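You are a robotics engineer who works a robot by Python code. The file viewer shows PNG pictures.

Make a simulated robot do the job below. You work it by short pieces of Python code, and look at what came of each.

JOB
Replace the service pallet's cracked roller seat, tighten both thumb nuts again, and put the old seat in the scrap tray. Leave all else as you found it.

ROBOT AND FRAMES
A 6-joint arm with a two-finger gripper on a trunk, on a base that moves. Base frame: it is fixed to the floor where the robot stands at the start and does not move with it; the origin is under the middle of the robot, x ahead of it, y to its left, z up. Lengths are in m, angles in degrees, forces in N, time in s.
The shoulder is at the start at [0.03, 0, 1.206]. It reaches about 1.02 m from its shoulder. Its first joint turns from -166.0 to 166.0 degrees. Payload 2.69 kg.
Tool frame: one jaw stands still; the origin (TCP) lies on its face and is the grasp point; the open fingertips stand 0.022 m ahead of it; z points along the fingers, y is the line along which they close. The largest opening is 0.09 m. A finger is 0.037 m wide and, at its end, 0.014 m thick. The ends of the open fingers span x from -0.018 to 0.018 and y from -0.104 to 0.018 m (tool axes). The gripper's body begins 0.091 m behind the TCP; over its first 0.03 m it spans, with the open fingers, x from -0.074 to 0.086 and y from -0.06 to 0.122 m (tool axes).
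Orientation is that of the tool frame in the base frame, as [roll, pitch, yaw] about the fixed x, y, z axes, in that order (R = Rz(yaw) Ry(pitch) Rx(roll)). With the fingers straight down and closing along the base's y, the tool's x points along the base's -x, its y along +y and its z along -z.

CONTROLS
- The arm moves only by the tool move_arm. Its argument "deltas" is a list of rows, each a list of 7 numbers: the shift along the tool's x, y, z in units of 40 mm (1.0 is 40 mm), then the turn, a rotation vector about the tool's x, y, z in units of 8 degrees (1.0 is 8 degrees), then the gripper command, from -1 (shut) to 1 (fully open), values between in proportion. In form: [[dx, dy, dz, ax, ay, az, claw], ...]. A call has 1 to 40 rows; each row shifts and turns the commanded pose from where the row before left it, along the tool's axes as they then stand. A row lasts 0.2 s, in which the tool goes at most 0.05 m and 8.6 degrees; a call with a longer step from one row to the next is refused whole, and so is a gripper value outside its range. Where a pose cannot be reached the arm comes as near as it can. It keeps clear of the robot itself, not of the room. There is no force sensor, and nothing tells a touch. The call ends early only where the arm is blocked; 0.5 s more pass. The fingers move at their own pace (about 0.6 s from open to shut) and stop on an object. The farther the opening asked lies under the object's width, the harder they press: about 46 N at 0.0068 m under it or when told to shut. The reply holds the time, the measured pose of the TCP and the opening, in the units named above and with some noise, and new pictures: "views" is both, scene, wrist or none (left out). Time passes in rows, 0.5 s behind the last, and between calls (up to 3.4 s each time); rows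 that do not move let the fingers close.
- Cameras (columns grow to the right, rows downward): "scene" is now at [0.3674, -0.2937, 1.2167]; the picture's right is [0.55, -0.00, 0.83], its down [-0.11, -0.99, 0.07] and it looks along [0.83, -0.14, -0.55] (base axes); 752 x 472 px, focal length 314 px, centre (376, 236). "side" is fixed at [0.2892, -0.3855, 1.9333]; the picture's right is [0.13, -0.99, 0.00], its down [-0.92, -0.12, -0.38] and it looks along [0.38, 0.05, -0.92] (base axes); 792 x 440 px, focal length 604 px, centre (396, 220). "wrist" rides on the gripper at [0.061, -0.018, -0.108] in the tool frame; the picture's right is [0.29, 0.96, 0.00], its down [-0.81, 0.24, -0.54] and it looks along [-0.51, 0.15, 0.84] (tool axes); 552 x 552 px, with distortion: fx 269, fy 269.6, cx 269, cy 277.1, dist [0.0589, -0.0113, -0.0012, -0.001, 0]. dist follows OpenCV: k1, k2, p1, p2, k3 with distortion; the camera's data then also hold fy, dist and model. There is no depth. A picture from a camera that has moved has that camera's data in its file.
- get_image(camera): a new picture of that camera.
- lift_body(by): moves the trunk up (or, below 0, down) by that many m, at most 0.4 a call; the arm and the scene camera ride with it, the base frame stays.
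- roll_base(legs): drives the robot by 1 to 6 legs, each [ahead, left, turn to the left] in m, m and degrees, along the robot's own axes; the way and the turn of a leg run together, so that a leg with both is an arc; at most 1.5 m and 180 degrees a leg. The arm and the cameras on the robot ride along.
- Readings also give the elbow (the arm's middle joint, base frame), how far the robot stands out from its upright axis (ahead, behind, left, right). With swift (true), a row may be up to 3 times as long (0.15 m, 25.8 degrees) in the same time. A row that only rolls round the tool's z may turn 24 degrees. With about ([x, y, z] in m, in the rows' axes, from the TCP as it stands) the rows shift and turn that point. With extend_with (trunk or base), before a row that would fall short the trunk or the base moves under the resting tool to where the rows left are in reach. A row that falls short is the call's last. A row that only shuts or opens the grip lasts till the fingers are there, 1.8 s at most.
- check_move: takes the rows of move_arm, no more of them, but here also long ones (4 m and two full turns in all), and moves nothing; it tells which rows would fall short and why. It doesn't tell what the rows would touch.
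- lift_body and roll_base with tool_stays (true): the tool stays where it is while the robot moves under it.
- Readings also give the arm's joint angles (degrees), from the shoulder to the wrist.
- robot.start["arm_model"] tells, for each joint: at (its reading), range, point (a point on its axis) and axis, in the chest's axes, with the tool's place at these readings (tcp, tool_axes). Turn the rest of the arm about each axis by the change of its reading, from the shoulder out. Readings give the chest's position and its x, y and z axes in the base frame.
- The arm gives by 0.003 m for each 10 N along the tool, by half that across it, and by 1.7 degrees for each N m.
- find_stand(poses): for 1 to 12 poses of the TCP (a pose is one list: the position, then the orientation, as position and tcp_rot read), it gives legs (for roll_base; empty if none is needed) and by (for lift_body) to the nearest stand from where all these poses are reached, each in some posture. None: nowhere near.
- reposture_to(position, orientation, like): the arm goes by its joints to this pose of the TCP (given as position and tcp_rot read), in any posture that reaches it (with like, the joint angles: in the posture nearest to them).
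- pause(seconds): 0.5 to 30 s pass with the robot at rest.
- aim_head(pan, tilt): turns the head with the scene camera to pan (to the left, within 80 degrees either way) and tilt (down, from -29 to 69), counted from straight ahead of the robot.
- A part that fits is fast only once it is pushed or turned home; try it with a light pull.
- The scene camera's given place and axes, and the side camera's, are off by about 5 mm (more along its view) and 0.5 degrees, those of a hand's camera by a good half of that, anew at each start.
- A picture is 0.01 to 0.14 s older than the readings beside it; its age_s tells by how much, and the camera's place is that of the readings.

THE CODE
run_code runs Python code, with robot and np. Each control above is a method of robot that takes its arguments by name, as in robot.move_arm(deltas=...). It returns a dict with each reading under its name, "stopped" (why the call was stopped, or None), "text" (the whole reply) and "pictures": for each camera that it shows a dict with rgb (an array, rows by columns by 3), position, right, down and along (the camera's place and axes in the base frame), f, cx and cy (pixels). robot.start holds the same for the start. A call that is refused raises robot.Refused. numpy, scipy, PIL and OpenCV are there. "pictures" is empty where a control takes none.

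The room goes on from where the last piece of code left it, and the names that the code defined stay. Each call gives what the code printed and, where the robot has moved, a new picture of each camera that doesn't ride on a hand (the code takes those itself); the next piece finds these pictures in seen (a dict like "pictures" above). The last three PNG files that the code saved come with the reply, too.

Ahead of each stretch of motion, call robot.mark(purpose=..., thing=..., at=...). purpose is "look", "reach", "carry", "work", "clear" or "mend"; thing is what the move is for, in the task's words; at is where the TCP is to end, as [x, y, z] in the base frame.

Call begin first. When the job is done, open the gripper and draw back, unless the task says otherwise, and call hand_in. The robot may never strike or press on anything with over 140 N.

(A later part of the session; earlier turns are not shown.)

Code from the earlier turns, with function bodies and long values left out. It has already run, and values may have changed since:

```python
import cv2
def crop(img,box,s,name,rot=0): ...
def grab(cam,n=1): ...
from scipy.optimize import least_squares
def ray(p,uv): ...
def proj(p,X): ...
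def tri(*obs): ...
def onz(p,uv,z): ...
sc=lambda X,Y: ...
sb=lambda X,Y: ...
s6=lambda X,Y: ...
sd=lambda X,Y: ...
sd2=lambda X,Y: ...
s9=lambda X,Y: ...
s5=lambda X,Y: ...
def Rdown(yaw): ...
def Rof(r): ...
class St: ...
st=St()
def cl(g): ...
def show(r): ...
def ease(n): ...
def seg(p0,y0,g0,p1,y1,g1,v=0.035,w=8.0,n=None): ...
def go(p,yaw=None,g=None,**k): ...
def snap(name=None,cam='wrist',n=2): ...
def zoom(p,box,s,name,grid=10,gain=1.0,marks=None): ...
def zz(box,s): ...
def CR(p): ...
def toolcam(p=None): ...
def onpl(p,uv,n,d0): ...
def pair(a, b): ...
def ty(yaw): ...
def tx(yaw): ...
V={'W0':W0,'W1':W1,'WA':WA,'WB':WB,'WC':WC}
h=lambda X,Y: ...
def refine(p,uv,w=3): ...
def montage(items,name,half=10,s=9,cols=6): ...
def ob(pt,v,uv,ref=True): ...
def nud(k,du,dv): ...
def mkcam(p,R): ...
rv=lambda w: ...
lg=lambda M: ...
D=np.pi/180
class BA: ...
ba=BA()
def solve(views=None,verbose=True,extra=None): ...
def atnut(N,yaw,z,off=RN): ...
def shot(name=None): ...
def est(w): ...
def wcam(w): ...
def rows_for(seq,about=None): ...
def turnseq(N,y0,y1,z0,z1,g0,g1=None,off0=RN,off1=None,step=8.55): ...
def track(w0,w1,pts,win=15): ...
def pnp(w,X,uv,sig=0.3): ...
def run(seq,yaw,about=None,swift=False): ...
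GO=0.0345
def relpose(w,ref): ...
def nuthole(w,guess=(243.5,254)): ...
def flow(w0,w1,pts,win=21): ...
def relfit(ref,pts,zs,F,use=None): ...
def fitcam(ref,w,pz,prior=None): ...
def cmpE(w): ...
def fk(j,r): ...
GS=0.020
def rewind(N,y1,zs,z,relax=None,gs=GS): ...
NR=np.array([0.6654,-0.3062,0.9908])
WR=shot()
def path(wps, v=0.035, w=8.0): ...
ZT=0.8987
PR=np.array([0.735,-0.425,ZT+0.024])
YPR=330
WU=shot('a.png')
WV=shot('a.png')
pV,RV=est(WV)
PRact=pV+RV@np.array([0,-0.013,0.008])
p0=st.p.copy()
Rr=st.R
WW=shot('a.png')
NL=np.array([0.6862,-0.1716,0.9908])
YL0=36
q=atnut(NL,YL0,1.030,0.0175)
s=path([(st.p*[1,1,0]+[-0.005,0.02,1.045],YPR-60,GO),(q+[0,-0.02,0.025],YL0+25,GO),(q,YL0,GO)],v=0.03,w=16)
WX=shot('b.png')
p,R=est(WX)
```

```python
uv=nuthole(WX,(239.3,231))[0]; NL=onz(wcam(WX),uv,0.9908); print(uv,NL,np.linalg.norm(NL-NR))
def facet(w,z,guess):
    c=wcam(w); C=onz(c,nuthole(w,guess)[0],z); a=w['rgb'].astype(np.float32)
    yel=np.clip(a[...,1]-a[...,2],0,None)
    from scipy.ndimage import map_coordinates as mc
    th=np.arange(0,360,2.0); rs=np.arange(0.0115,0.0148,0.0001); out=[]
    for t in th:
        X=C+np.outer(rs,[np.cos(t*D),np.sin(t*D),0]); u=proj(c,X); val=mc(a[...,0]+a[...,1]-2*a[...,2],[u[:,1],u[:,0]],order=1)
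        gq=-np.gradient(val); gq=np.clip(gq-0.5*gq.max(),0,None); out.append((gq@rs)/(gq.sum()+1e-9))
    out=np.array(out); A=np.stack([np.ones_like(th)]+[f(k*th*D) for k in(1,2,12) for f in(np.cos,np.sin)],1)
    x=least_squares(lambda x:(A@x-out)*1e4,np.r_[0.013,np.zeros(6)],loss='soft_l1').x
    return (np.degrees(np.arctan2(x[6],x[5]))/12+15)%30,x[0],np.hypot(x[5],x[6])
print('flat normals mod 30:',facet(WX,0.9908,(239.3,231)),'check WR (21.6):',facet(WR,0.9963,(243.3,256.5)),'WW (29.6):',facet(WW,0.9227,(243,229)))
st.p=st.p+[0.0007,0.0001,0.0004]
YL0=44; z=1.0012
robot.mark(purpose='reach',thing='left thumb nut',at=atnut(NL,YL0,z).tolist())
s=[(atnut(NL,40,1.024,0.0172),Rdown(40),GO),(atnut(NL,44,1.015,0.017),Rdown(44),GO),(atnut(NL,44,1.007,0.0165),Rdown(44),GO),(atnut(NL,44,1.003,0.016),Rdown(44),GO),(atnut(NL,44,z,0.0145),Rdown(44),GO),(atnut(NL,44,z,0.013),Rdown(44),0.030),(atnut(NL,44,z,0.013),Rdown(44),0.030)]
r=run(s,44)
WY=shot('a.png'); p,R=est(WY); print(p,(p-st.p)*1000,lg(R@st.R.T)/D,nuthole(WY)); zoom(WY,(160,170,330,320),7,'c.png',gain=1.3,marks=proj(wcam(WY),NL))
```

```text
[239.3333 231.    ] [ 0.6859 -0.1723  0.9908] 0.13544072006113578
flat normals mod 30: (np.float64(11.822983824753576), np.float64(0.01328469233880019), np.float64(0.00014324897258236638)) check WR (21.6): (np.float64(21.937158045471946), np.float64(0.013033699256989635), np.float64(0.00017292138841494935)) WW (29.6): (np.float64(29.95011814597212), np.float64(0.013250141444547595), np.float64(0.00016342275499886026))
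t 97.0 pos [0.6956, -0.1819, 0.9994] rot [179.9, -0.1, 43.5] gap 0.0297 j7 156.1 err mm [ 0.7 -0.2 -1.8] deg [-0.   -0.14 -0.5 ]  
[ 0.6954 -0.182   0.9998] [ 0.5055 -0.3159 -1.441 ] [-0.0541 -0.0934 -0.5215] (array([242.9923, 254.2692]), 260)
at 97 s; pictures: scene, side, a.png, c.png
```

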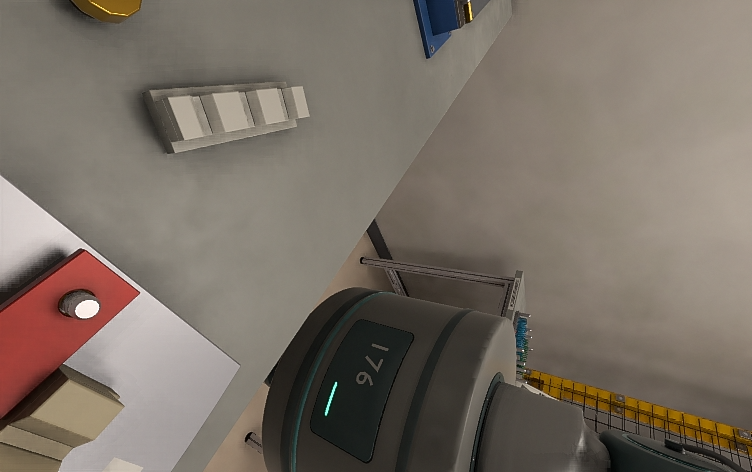

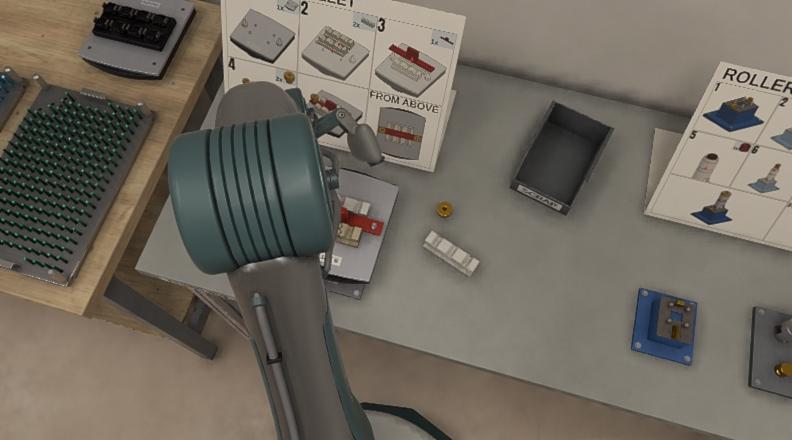

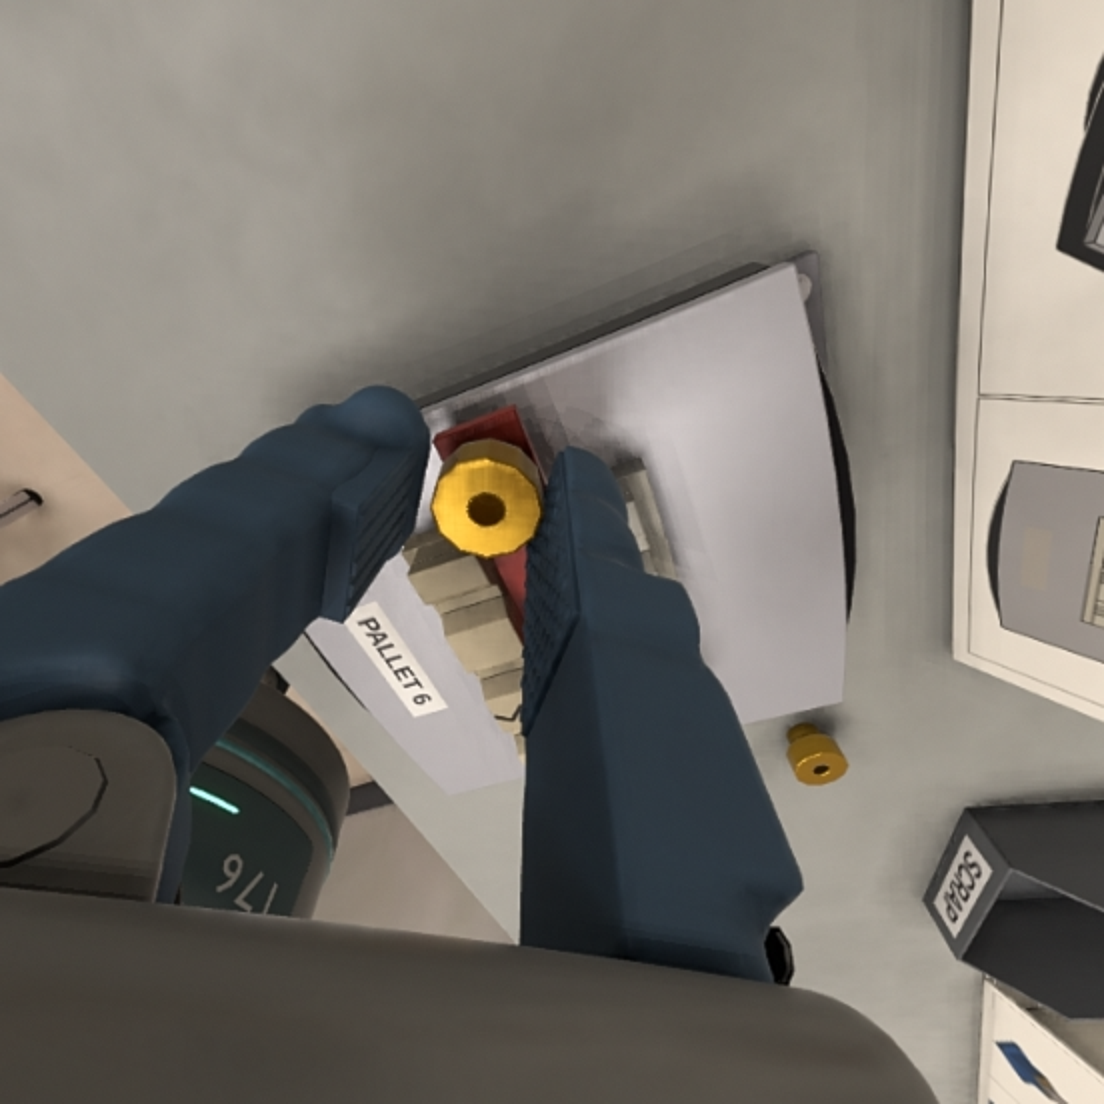

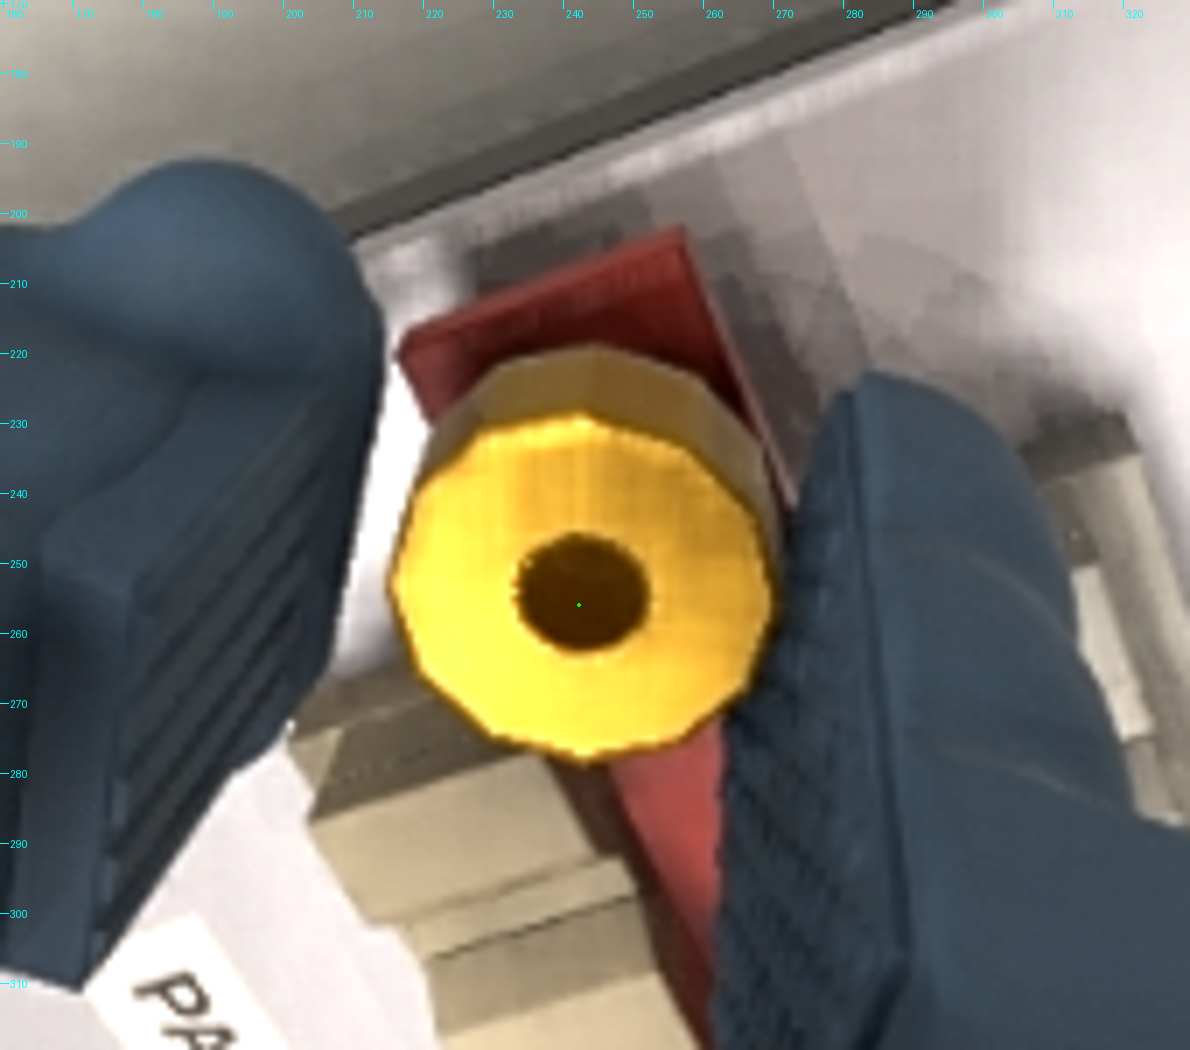

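```python
N2=onz(wcam(WY),nuthole(WY)[0],0.9908); print(N2)
NL=0.35*NL+0.65*N2
st.p=st.p+[0.0004,-0.0002,-0.0012]
z=1.0008; q=atnut(NL,44,z,0.013)
robot.mark(purpose='work',thing='left thumb nut',at=atnut(NL,366,z+0.0015).tolist())
s=[(q,Rdown(44),0.030),(q,Rdown(44),GS)]+turnseq(NL,44,366,z,z+0.0016,GS,off0=0.013)
if len(s)>40: s=s[:2]+[(atnut(NL,44+322*k/38,z+0.0016*k/38,0.013),Rdown(44+322*k/38),GS) for k in range(1,39)]
RN=0.013; AB=[0,-RN,0]
print(len(s),robot.check_move(deltas=rows_for(s,AB),about=AB)['text'])
r=run(s,366,AB)
WZ=shot('a.png'); p,R=est(WZ); print(p,(p-st.p)*1000,lg(R@st.R.T)/D,nuthole(WZ),facet(WZ,0.9922,(243,254))); zoom(WZ,(160,170,330,320),7,'c.png',gain=1.3,marks=proj(wcam(WZ),NL+[0,0,0.00135]))
```

```text
[ 0.6867 -0.1718  0.9908]
40 every row is in reach
t 105.8 pos [0.6876, -0.1857, 1.0014] rot [180.0, 0.3, 5.3] gap 0.0259 j7 -165.7 err mm [-0.2 -0.8 -1. ] deg [-0.03  0.3  -0.7 ]  
[ 0.6876 -0.1855  1.0016] [-0.2042 -0.6101 -0.7651] [-0.1365  0.2854 -0.676 ] (array([243.4917, 255.1033]), 242) (np.float64(3.6284046548145596), np.float64(0.013226442031446269), np.float64(0.00017138505147871316))
at 106 s; pictures: scene, side, a.png, c.png
```

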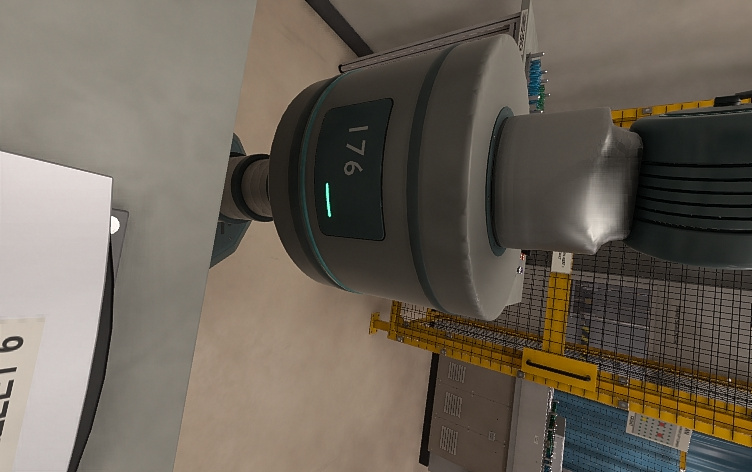

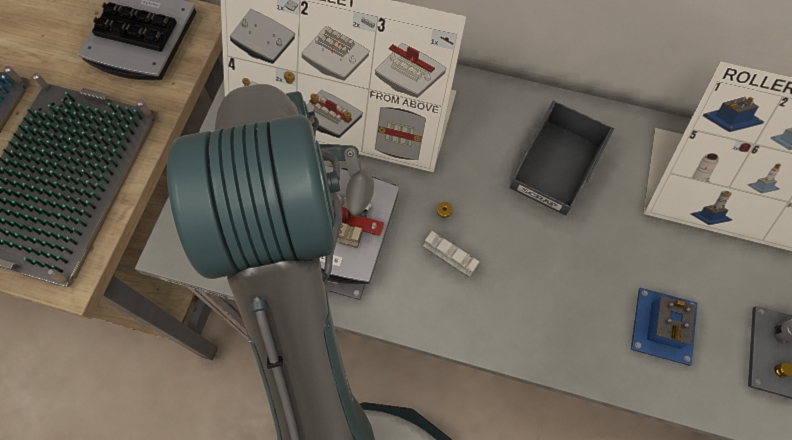

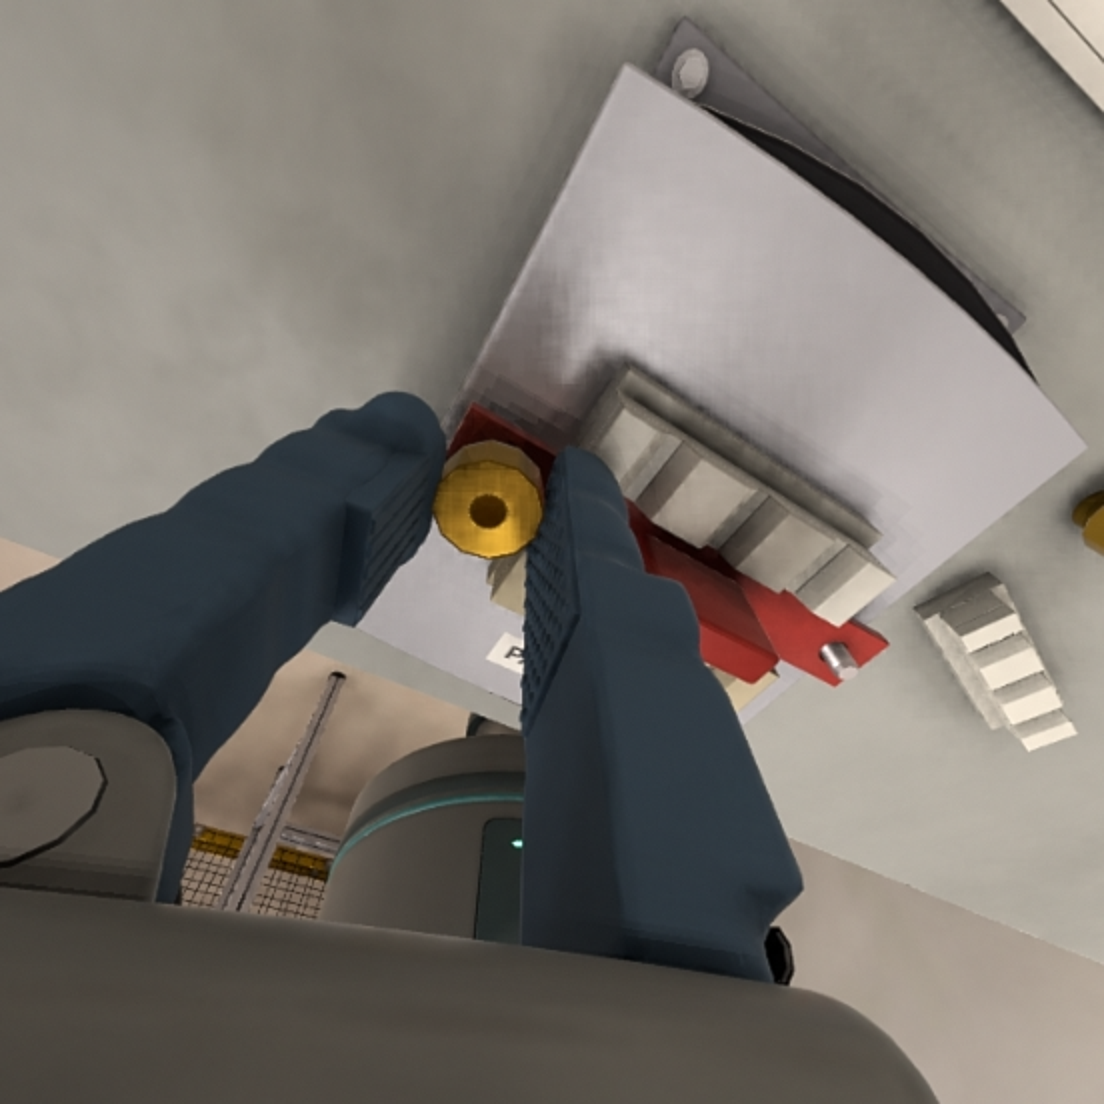

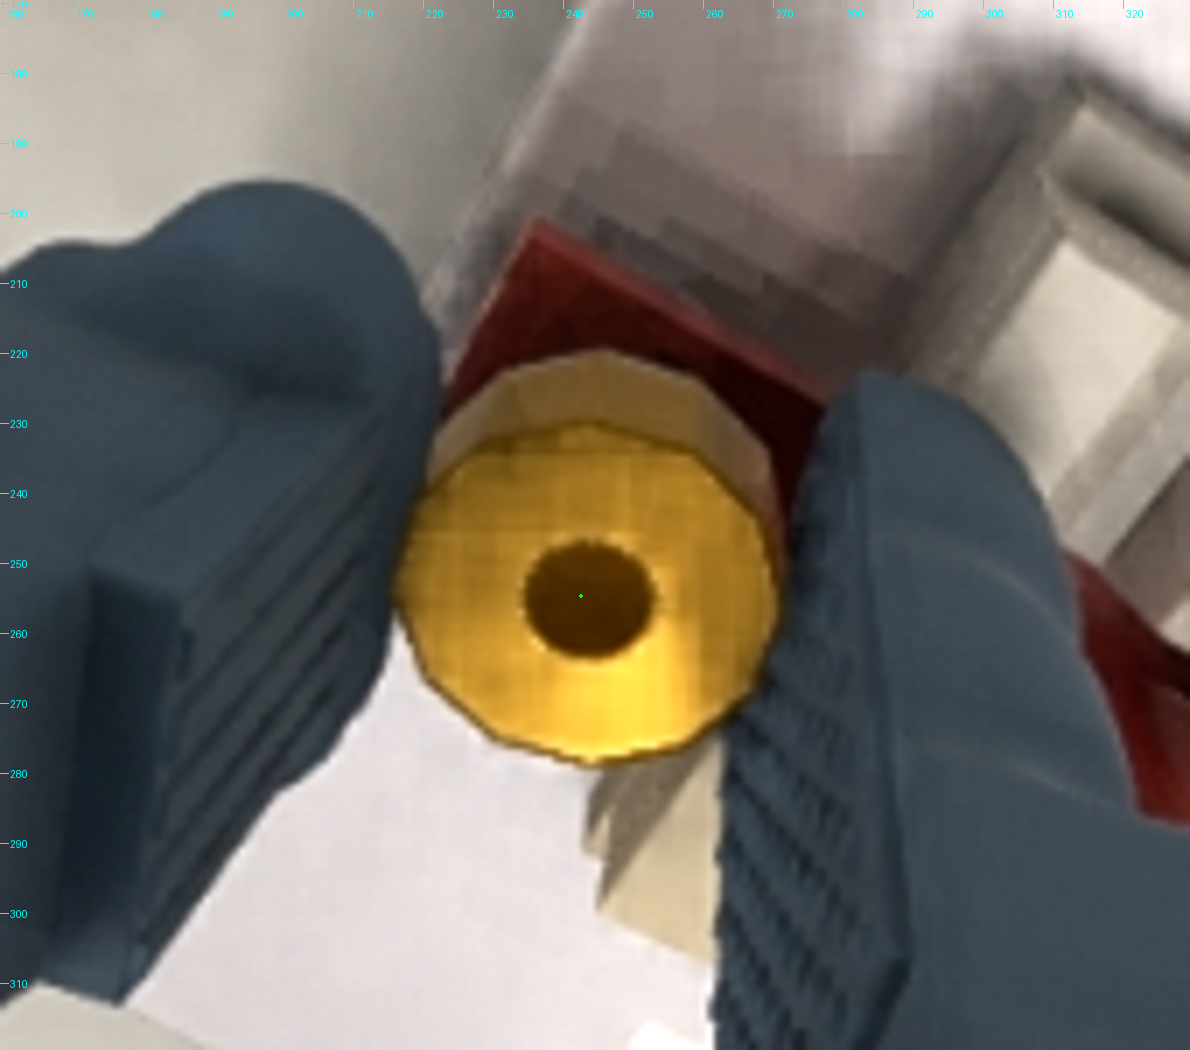

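```python
def addref(name,w):
    V[name]=w; ba.poses[name]=est(w); ba.cam[name]=wcam(w)
addref('WZ',WZ)
palZ=[(313,32,.9505),(543,224,.9505),(236,202,.964),(314,183,.955),(447,289,.977),(418,312,.977),(421,335,.976),(444,322,.9667),(418,342,.9667),(243,328,.9505),(245,299,.977),(387,332,1.001),(440,268,.96),(312,204,.977),(384,250,.972)]
tabZ=[(345,36,.91),(342,9,.905),(512,160,.905),(458,304,.909),(494,286,.90),(538,366,.924),(515,375,.924),(495,323,.924),(505,345,.924)]
def cmpZ(w):
    a=fitcam('WZ',w,tabZ); b=fitcam('WZ',w,palZ); e=est(w)
    print('est',e[0],'est-cmd',(e[0]-st.p)*1000,lg(e[1]@st.R.T)/D,'hole',nuthole(w)[0])
    c=mkcam(b[0]+b[1]@ba.tt,b[1]@ba.Rt); o,d=ray(c,nuthole(w)[0]); o0,d0=ray(ba.cam['WZ'],nuthole(WZ)[0]); X0=onz(ba.cam['WZ'],nuthole(WZ)[0],0.9922)
    t=((X0-o)[:2]@d[:2])/(d[:2]@d[:2]); print('nut height over first stroke end, mm',((o+t*d)[2]-X0[2])*1000)
    return (o+t*d)[2]-X0[2]
NL=np.array([0.6863,-0.1722,0.9908])
def strokeL(z,rise):
    r=rewind(NL,36,z+0.0008,z)
    w=shot(); e=est(w); hh=nuthole(w)[0]; print(' grip',(e[0]-st.p)*1000,hh)
    assert 0.024<r['finger_gap']<0.028 and e[0][2]>1.0 and hh[1]>252.5
    if abs(e[0][2]-st.p[2])>0.0012: st.p[2]=e[0][2]; z=e[0][2]
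    r=run(turnseq(NL,36,366,z,z+rise,GS,off0=RN),366,AB)
    w=shot(); zoom(w,(160,170,330,320),7,'b.png',gain=1.3); return w,cmpZ(w)
import builtins
def turnseq(N,y0,y1,z0,z1,g0,g1=None,off0=None,off1=None,step=8.55):
    off0=RN if off0 is None else off0; off1=off0 if off1 is None else off1; g1=g0 if g1 is None else g1
    n=1
    while np.diff(np.r_[0,ease(n)]).max()*abs(y1-y0)>step: n+=1
    S=ease(n)
    if n>40:
        n=40; v=np.ones(n); v[0]=v[-1]=max(0.5,(abs(y1-y0)/step-38)/2+0.01); S=np.cumsum(v)/v.sum()
    return [(atnut(N,y0+(y1-y0)*s,z0+(z1-z0)*s,off0+(off1-off0)*s),Rdown(y0+(y1-y0)*s),g0+(g1-g0)*s) for s in S]
robot.mark(purpose='work',thing='left thumb nut',at=atnut(NL,366,1.004).tolist())
w2,h2=strokeL(1.0015,0.0017)
assert abs(h2-0.00137)<0.0007
w3,h3=strokeL(1.002,0.0018)
```

```text
t 112.3 pos [0.6939, -0.1827, 1.0004] rot [179.7, 0.1, 35.3] gap 0.0259 j7 164.8 err mm [-0.   0.  -1.1] deg [-0.3  -0.09 -0.7 ]  
 grip [-0.4438 -0.0284 -0.9216] [243.2578 256.6133]
t 120.6 pos [0.6877, -0.1854, 1.0014] rot [179.9, 0.1, 5.7] gap 0.0259 j7 -166.0 err mm [ 0.  -0.3 -1.8] deg [-0.11  0.09 -0.3 ]  
9 d mm [ 0.26 -0.01  0.09] +- [0.19 0.19 0.5 ] deg [ 0.08 -0.25  0.26] +- [0.12 0.11 0.03] rms 0.42
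15 d mm [ 0.55  0.19 -0.13] +- [0.06 0.06 0.09] deg [-0.05 -0.11  0.23] +- [0.04 0.05 0.02] rms 0.27
est [ 0.6873 -0.1853  1.0018] est-cmd [-0.359  -0.1386 -1.4084] [-0.0972  0.0908 -0.3207] hole [243.2551 256.4815]
nut height over first stroke end, mm 0.30043921925004824
Traceback (most recent call last):
  File "code47", line 32, in <module>
    assert abs(h2-0.00137)<0.0007
           ^^^^^^^^^^^^^^^^^^^^^^
AssertionError
at 121 s; pictures: scene, side, b.png
```

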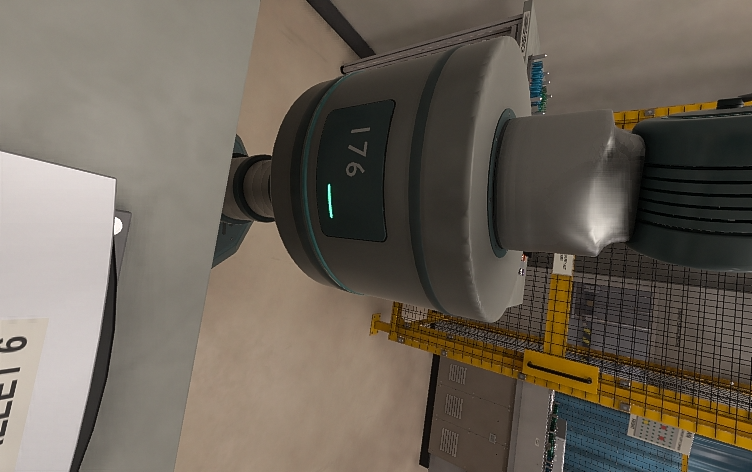

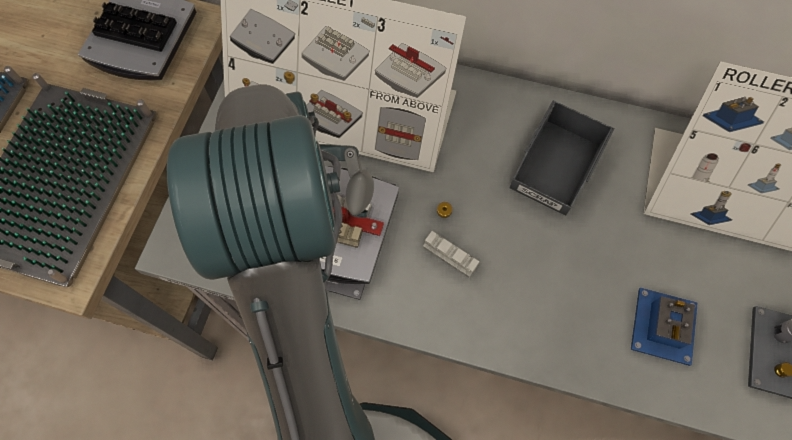

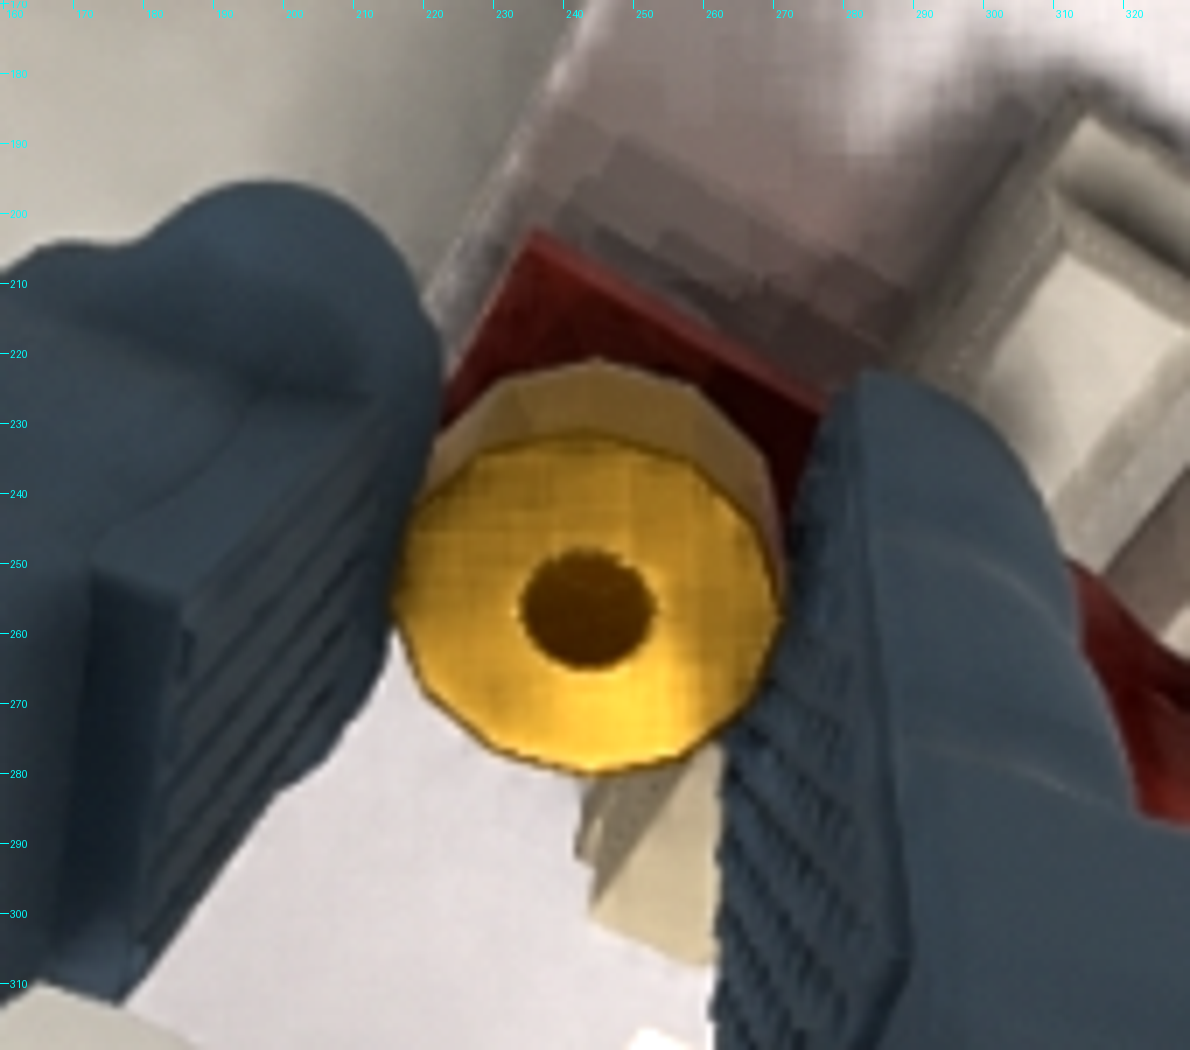

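```python
def strokeL(z,rise):
    r=rewind(NL,36,z+0.0008,z)
    w=shot(); e=est(w); hh=nuthole(w)[0]; print(' grip',e[0],(e[0]-st.p)*1000,hh)
    assert 0.024<r['finger_gap']<0.028 and e[0][2]>1.0 and hh[1]>252.5
    if abs(e[0][2]-st.p[2])>0.0015: st.p[2]=e[0][2]; z=e[0][2]
    r=run(turnseq(NL,36,366,z,z+rise,GS,off0=RN),366,AB)
    w=shot(); zoom(w,(160,170,330,320),7,'b.png',gain=1.3); cmpZ(w); return w,est(w)[0][2]-e[0][2]
w3,h3=strokeL(1.003,0.0016); print('rise',h3)
assert 0.0004<h3<0.0024
w4,h4=strokeL(1.004,0.0022); print('rise',h4)
```

```text
t 126.8 pos [0.6936, -0.1829, 0.9999] rot [179.7, 0.1, 35.2] gap 0.0259 j7 164.7 err mm [-0.3 -0.2 -3.1] deg [-0.3  -0.09 -0.8 ]  
 grip [ 0.6932 -0.1829  1.0005] [-0.7327 -0.2027 -2.4708] [243.3612 256.9506]
t 135.1 pos [0.6869, -0.1853, 1.0023] rot [179.9, 0.0, 5.3] gap 0.0259 j7 -165.7 err mm [-0.8 -0.2  0.2] deg [-0.1  -0.01 -0.7 ]  
9 d mm [-0.19 -0.01  0.18] +- [0.18 0.18 0.46] deg [ 0.07 -0.22 -0.09] +- [0.11 0.1  0.02] rms 0.07
15 d mm [0.13 0.15 0.08] +- [0.07 0.06 0.09] deg [-0.01 -0.14 -0.21] +- [0.04 0.06 0.02] rms 0.25
est [ 0.6866 -0.1849  1.0018] est-cmd [-1.0452  0.2133 -0.338 ] [-0.0698  0.0416 -0.722 ] hole [243.168 257.028]
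nut height over first stroke end, mm 1.6511591249191993
rise 0.0012620054543710513
t 141.2 pos [0.6938, -0.1839, 1.0019] rot [179.9, 0.0, 35.1] gap 0.0259 j7 164.7 err mm [-0.1 -1.2 -2.1] deg [-0.08 -0.06 -0.9 ]  
 grip [ 0.6935 -0.1832  1.002 ] [-0.4905 -0.4501 -1.9905] [243.1429 257.1004]
t 149.5 pos [0.6856, -0.1862, 1.002] rot [179.9, 0.0, 5.0] gap 0.0259 j7 -165.4 err mm [-2.1 -1.1 -2.2] deg [-0.1  -0.01 -1.  ]  
9 d mm [-0.05 -0.07  1.96] +- [0.21 0.22 0.57] deg [ 0.06 -0.05 -0.37] +- [0.13 0.13 0.03] rms 1.55
15 d mm [0.27 0.17 1.45] +- [0.07 0.06 0.1 ] deg [-0.12 -0.02 -0.5 ] +- [0.05 0.06 0.02] rms 0.26
est [ 0.6868 -0.1847  1.0033] est-cmd [-0.8865  0.3956 -0.9302] [-0.0789  0.13   -1.0461] hole [243.1053 257.0364]
nut height over first stroke end, mm 2.68510510043396
rise 0.0012698097408405662
at 150 s; pictures: scene, side, b.png
```

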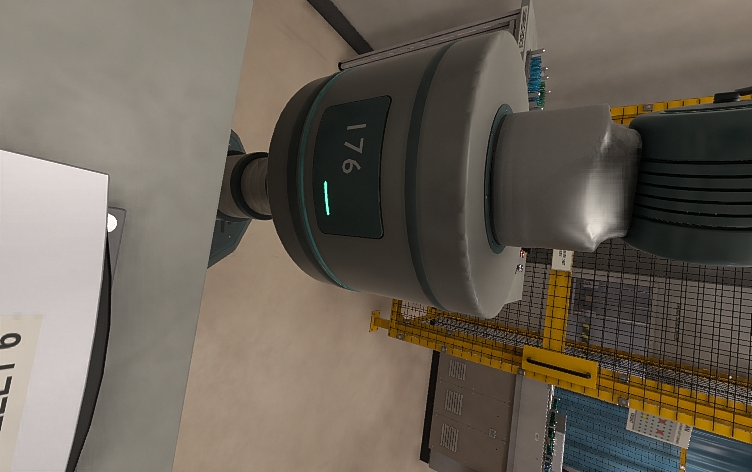

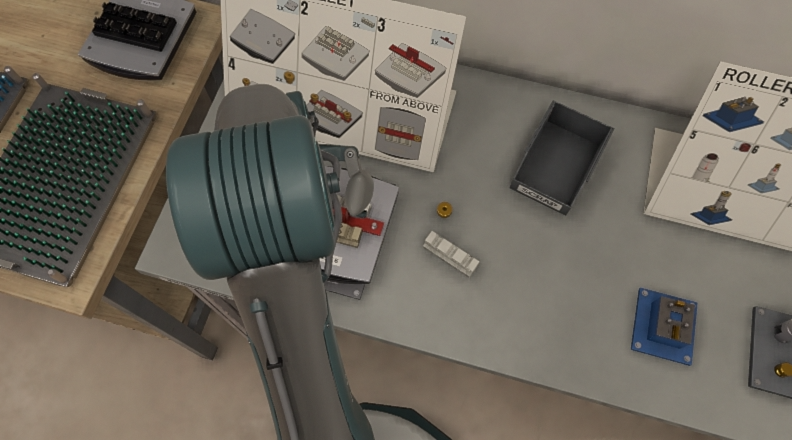

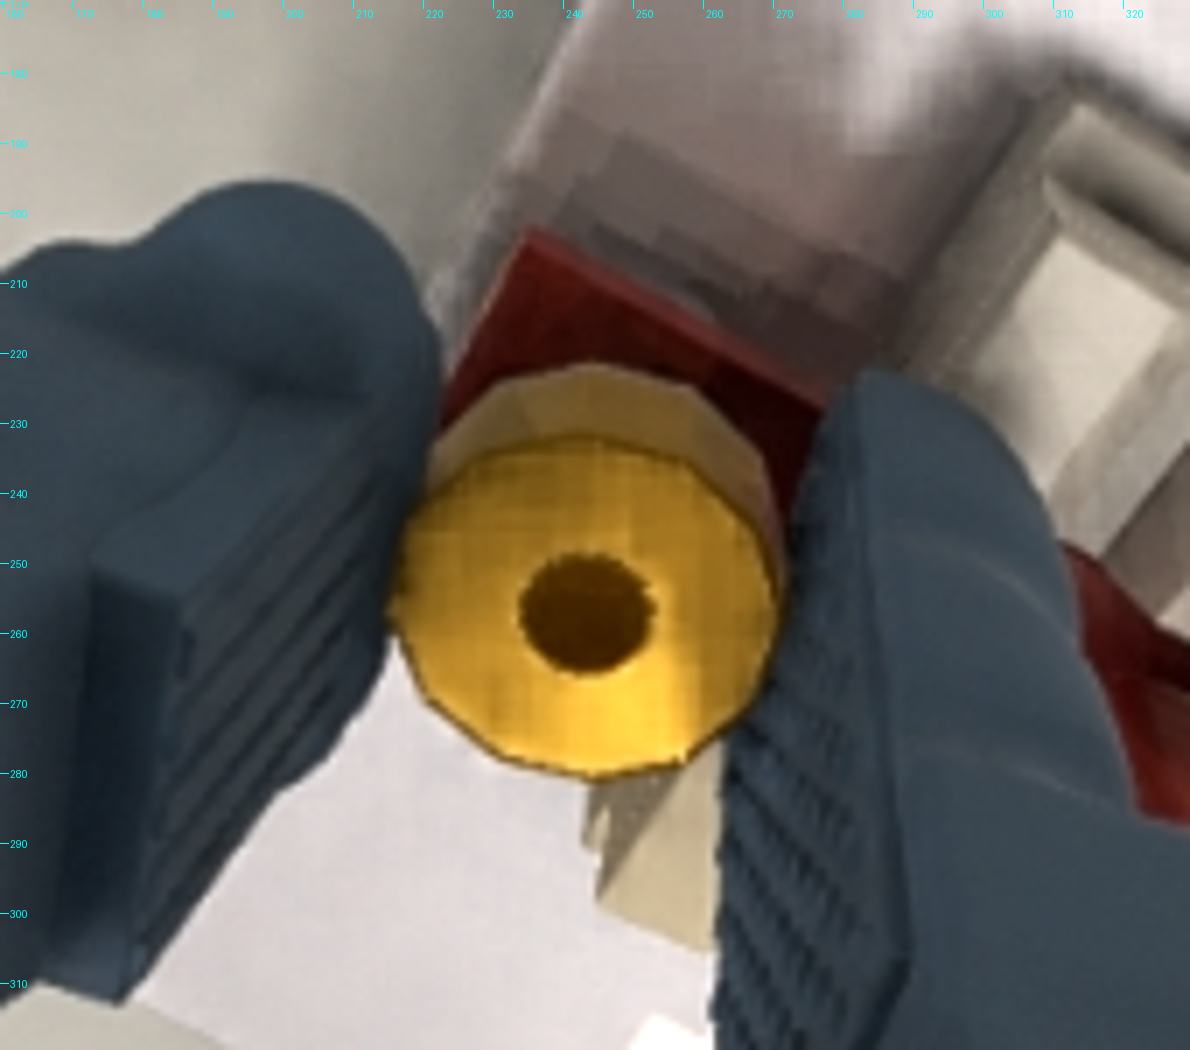

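```python
st.p=est(w4)[0].copy()
w5,h5=strokeL(1.005,0.0035); print('rise',h5)
```

```text
t 155.7 pos [0.6952, -0.1823, 1.0066] rot [179.9, 0.0, 34.9] gap 0.0259 j7 164.6 err mm [1.3 0.4 1.6] deg [-0.08 -0.06 -1.1 ]  
 grip [ 0.6942 -0.1824  1.0075] [0.2248 0.3066 2.4571] [243.7066 253.8417]
t 164.1 pos [0.6874, -0.1862, 1.0104] rot [180.0, 0.0, 5.2] gap 0.0259 j7 -165.7 err mm [-0.3 -1.1 -0.6] deg [ 0.   0.  -0.8]  
Traceback (most recent call last):
  File "code49", line 3, in <module>
    w5,h5=strokeL(1.005,0.0035); print('rise',h5)
          ~~~~~~~^^^^^^^^^^^^^^
  File "code48", line 8, in strokeL
    w=shot(); zoom(w,(160,170,330,320),7,'b.png',gain=1.3); cmpZ(w); return w,est(w)[0][2]-e[0][2]
                                                            ~~~~^^^
  File "code47", line 8, in cmpZ
    a=fitcam('WZ',w,tabZ); b=fitcam('WZ',w,palZ); e=est(w)
  File "code29", line 10, in fitcam
    sd_=np.sqrt(np.diag(np.linalg.inv(s.jac.T@s.jac)))*0.15
                        ~~~~~~~~~~~~~^^^^^^^^^^^^^^^
numpy.linalg.LinAlgError: Singular matrix
at 164 s; pictures: scene, side, b.png
```

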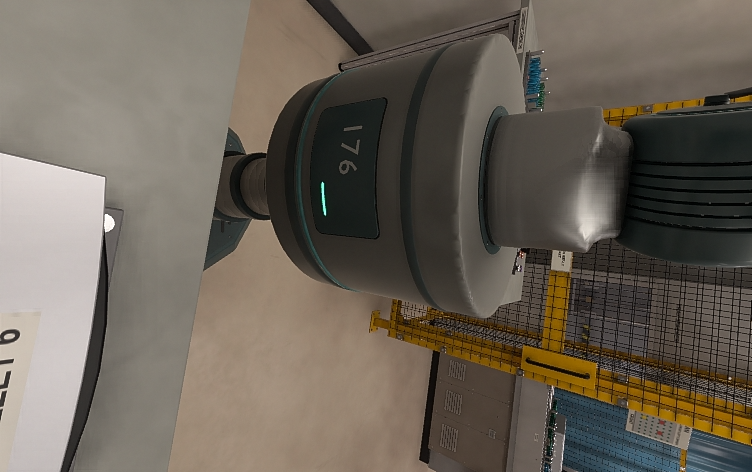

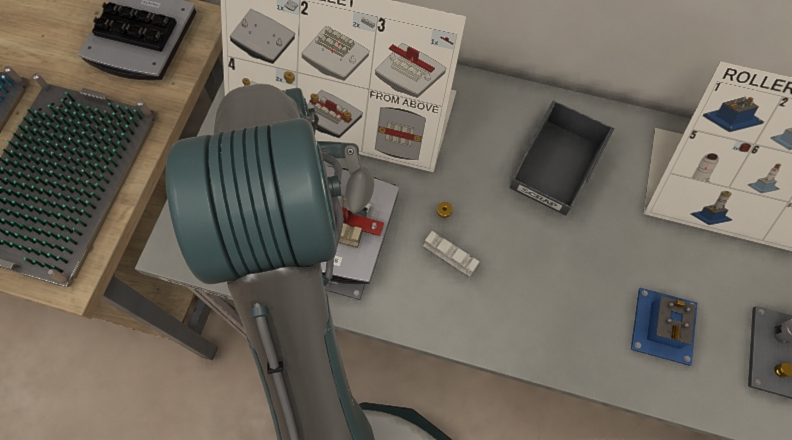

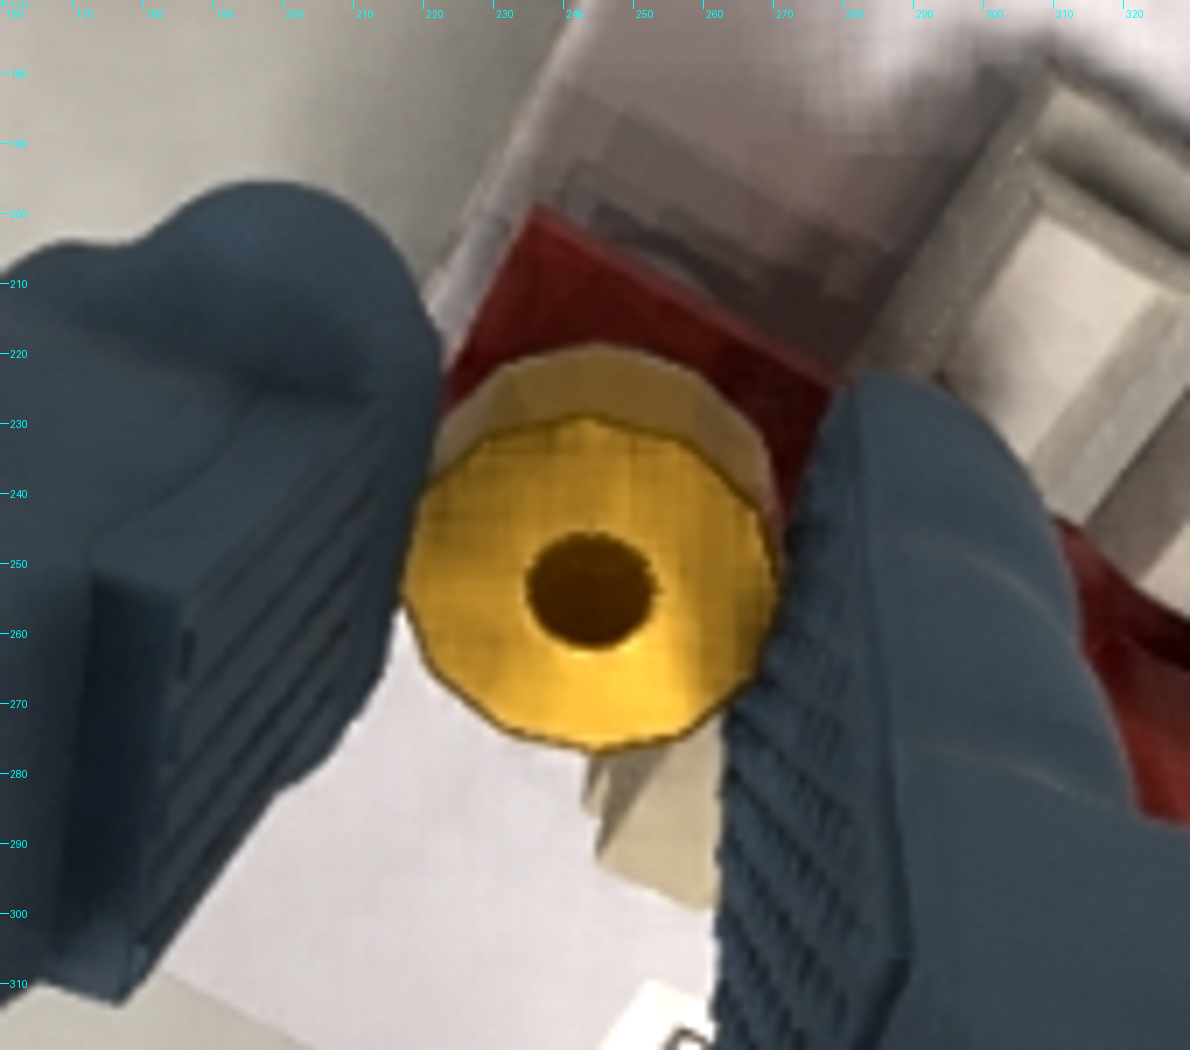

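```python
def flow(w0,w1,pts,win=21,init=None):
    out=[]
    g0=cv2.cvtColor(w0['rgb'],cv2.COLOR_RGB2GRAY).astype(np.float32); g1=cv2.cvtColor(w1['rgb'],cv2.COLOR_RGB2GRAY).astype(np.float32)
    for i,uv in enumerate(pts):
        u,v=int(round(uv[0])),int(round(uv[1])); hw=win//2
        t=g0[max(v-hw,0):v+hw+1,max(u-hw,0):u+hw+1]; M0=np.array([[1,0,max(u-hw,0)],[0,1,max(v-hw,0)]],np.float32); M=M0.copy()
        if init is not None: M[:,2]+=init[i]
        try:
            c,M=cv2.findTransformECC(t,g1,M,cv2.MOTION_TRANSLATION,(3,60,1e-5),None,1); out.append([*(M-M0)[:,2],c])
        except Exception as e: out.append([np.nan]*3)
    return np.array(out)
def fitcam(ref,w,pz):
    c=ba.cam[ref]; p0,R0=ba.poses[ref]
    uv=np.array([a[:2] for a in pz],float); X=np.array([onz(c,a[:2],a[2]) for a in pz]); ini=proj(wcam(w),X)-uv
    F=flow(V[ref],w,uv,15,ini); ok=np.isfinite(F[:,0])&(F[:,2]>0.9)&(np.linalg.norm(F[:,:2]-ini,axis=1)<6); t=(uv+F[:,:2])[ok]; X=X[ok]
    def f(x):
        p,R=p0+x[:3],rv(x[3:])@R0
        return (proj(mkcam(p+R@ba.tt,R@ba.Rt),X)-t).ravel()
    s=least_squares(f,np.zeros(6),x_scale=0.001,loss='soft_l1',f_scale=0.2)
    sd_=np.sqrt(np.abs(np.diag(np.linalg.pinv(s.jac.T@s.jac))))*0.15
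    print(ok.sum(),'d mm',(s.x[:3]*1000).round(2),'+-',(sd_[:3]*1000).round(2),'deg',(s.x[3:]/D).round(2),'+-',(sd_[3:]/D).round(2),'rms',np.sqrt(np.mean(s.fun**2)).round(2))
    return p0+s.x[:3],rv(s.x[3:])@R0
w5=shot(); cmpZ(w5)
```

```text
9 d mm [0.05 0.05 7.87] +- [0.23 0.25 0.6 ] deg [-0.1  -0.52 -0.26] +- [0.15 0.13 0.03] rms 0.24
15 d mm [ 0.75 -0.01  8.38] +- [0.09 0.07 0.13] deg [-0.05 -0.12 -0.28] +- [0.06 0.07 0.03] rms 0.36
est [ 0.6872 -0.1855  1.0104] est-cmd [-0.4302 -0.3404 -0.5763] [ 0.0049 -0.0272 -0.8056] hole [243.783  253.7277]
nut height over first stroke end, mm 5.386834125371998
at 164 s; pictures: none, as the robot has not moved
```

```python
PL=np.array([0.705,-0.065,ZT+0.024]); YPL=360
robot.mark(purpose='carry',thing='left thumb nut',at=atnut(PL,YPL,0.933).tolist())
r=go(st.p+[0,0,0.004],n=2)
w6=shot(); cmpZ(w6)
```

```text
t 164.7 pos [0.6887, -0.1852, 1.0149] rot [-180.0, -0.2, 5.0] gap 0.0259 j7 -165.4 err mm [ 1.  -0.1 -0.1] deg [ 0.02 -0.2  -1.  ]  
9 d mm [ 0.44  0.68 12.34] +- [0.24 0.26 0.61] deg [-0.12 -0.74 -0.32] +- [0.15 0.13 0.03] rms 0.72
13 d mm [ 1.2   0.71 12.73] +- [0.09 0.07 0.14] deg [-0.19 -0.32 -0.35] +- [0.06 0.07 0.03] rms 0.28
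est [ 0.6882 -0.1844  1.015 ] est-cmd [0.51   0.7166 0.0517] [-0.0012 -0.1792 -0.956 ] hole [243.822  253.7246]
nut height over first stroke end, mm 8.512424461990964
at 165 s; pictures: scene, side
```

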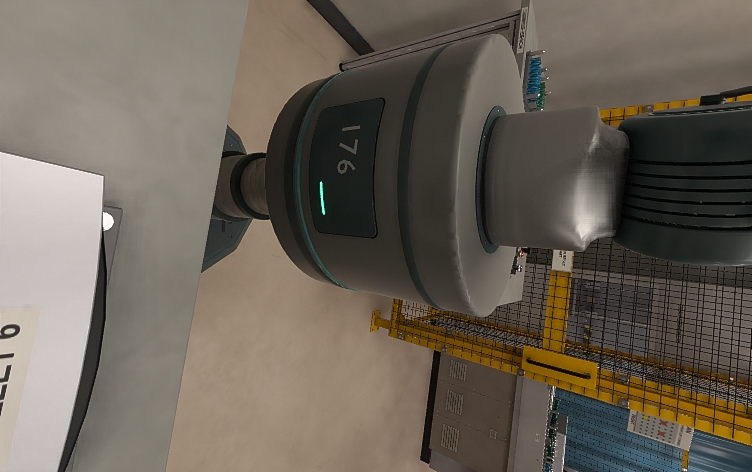

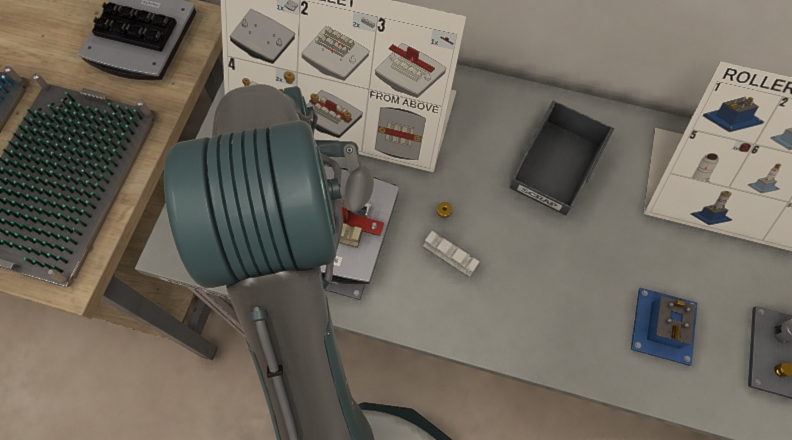

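```python
PL=np.array([0.745,-0.035,ZT+0.024]); YPL=366
q=atnut(PL,YPL,0.9326)
robot.mark(purpose='carry',thing='left thumb nut',at=q.tolist())
s=path([(st.p+[0,0,0.018],366,GS,0.012),(q*[1,1,0]+[-0.015,-0.04,1.02],YPL,GS),(q+[0,0,0.04],YPL,GS),(q+[0,0,0.012],YPL,GS,0.018),(q,YPL,GS,0.005)])
print(len(s),robot.check_move(deltas=rows_for(s))['text'])
r=run(s,YPL)
WL1=shot('a.png'); p,R=est(WL1); print(p,(p-st.p)*1000,lg(R@st.R.T)/D,nuthole(WL1)); zoom(WL1,(160,170,330,320),7,'b.png',gain=1.3)
```

```text
13 every row is in reach
t 167.5 pos [0.7489, -0.0495, 0.9336] rot [-179.7, -0.1, 5.0] gap 0.0259 j7 -155.6 err mm [ 2.6 -1.8  1. ] deg [ 0.31 -0.07 -1.  ]  
[ 0.749  -0.0492  0.9335] [ 2.6717 -1.4537  0.9216] [ 0.2418 -0.0104 -0.9791] (array([243.827 , 253.8565]), 237)
at 168 s; pictures: scene, side, a.png, b.png
```

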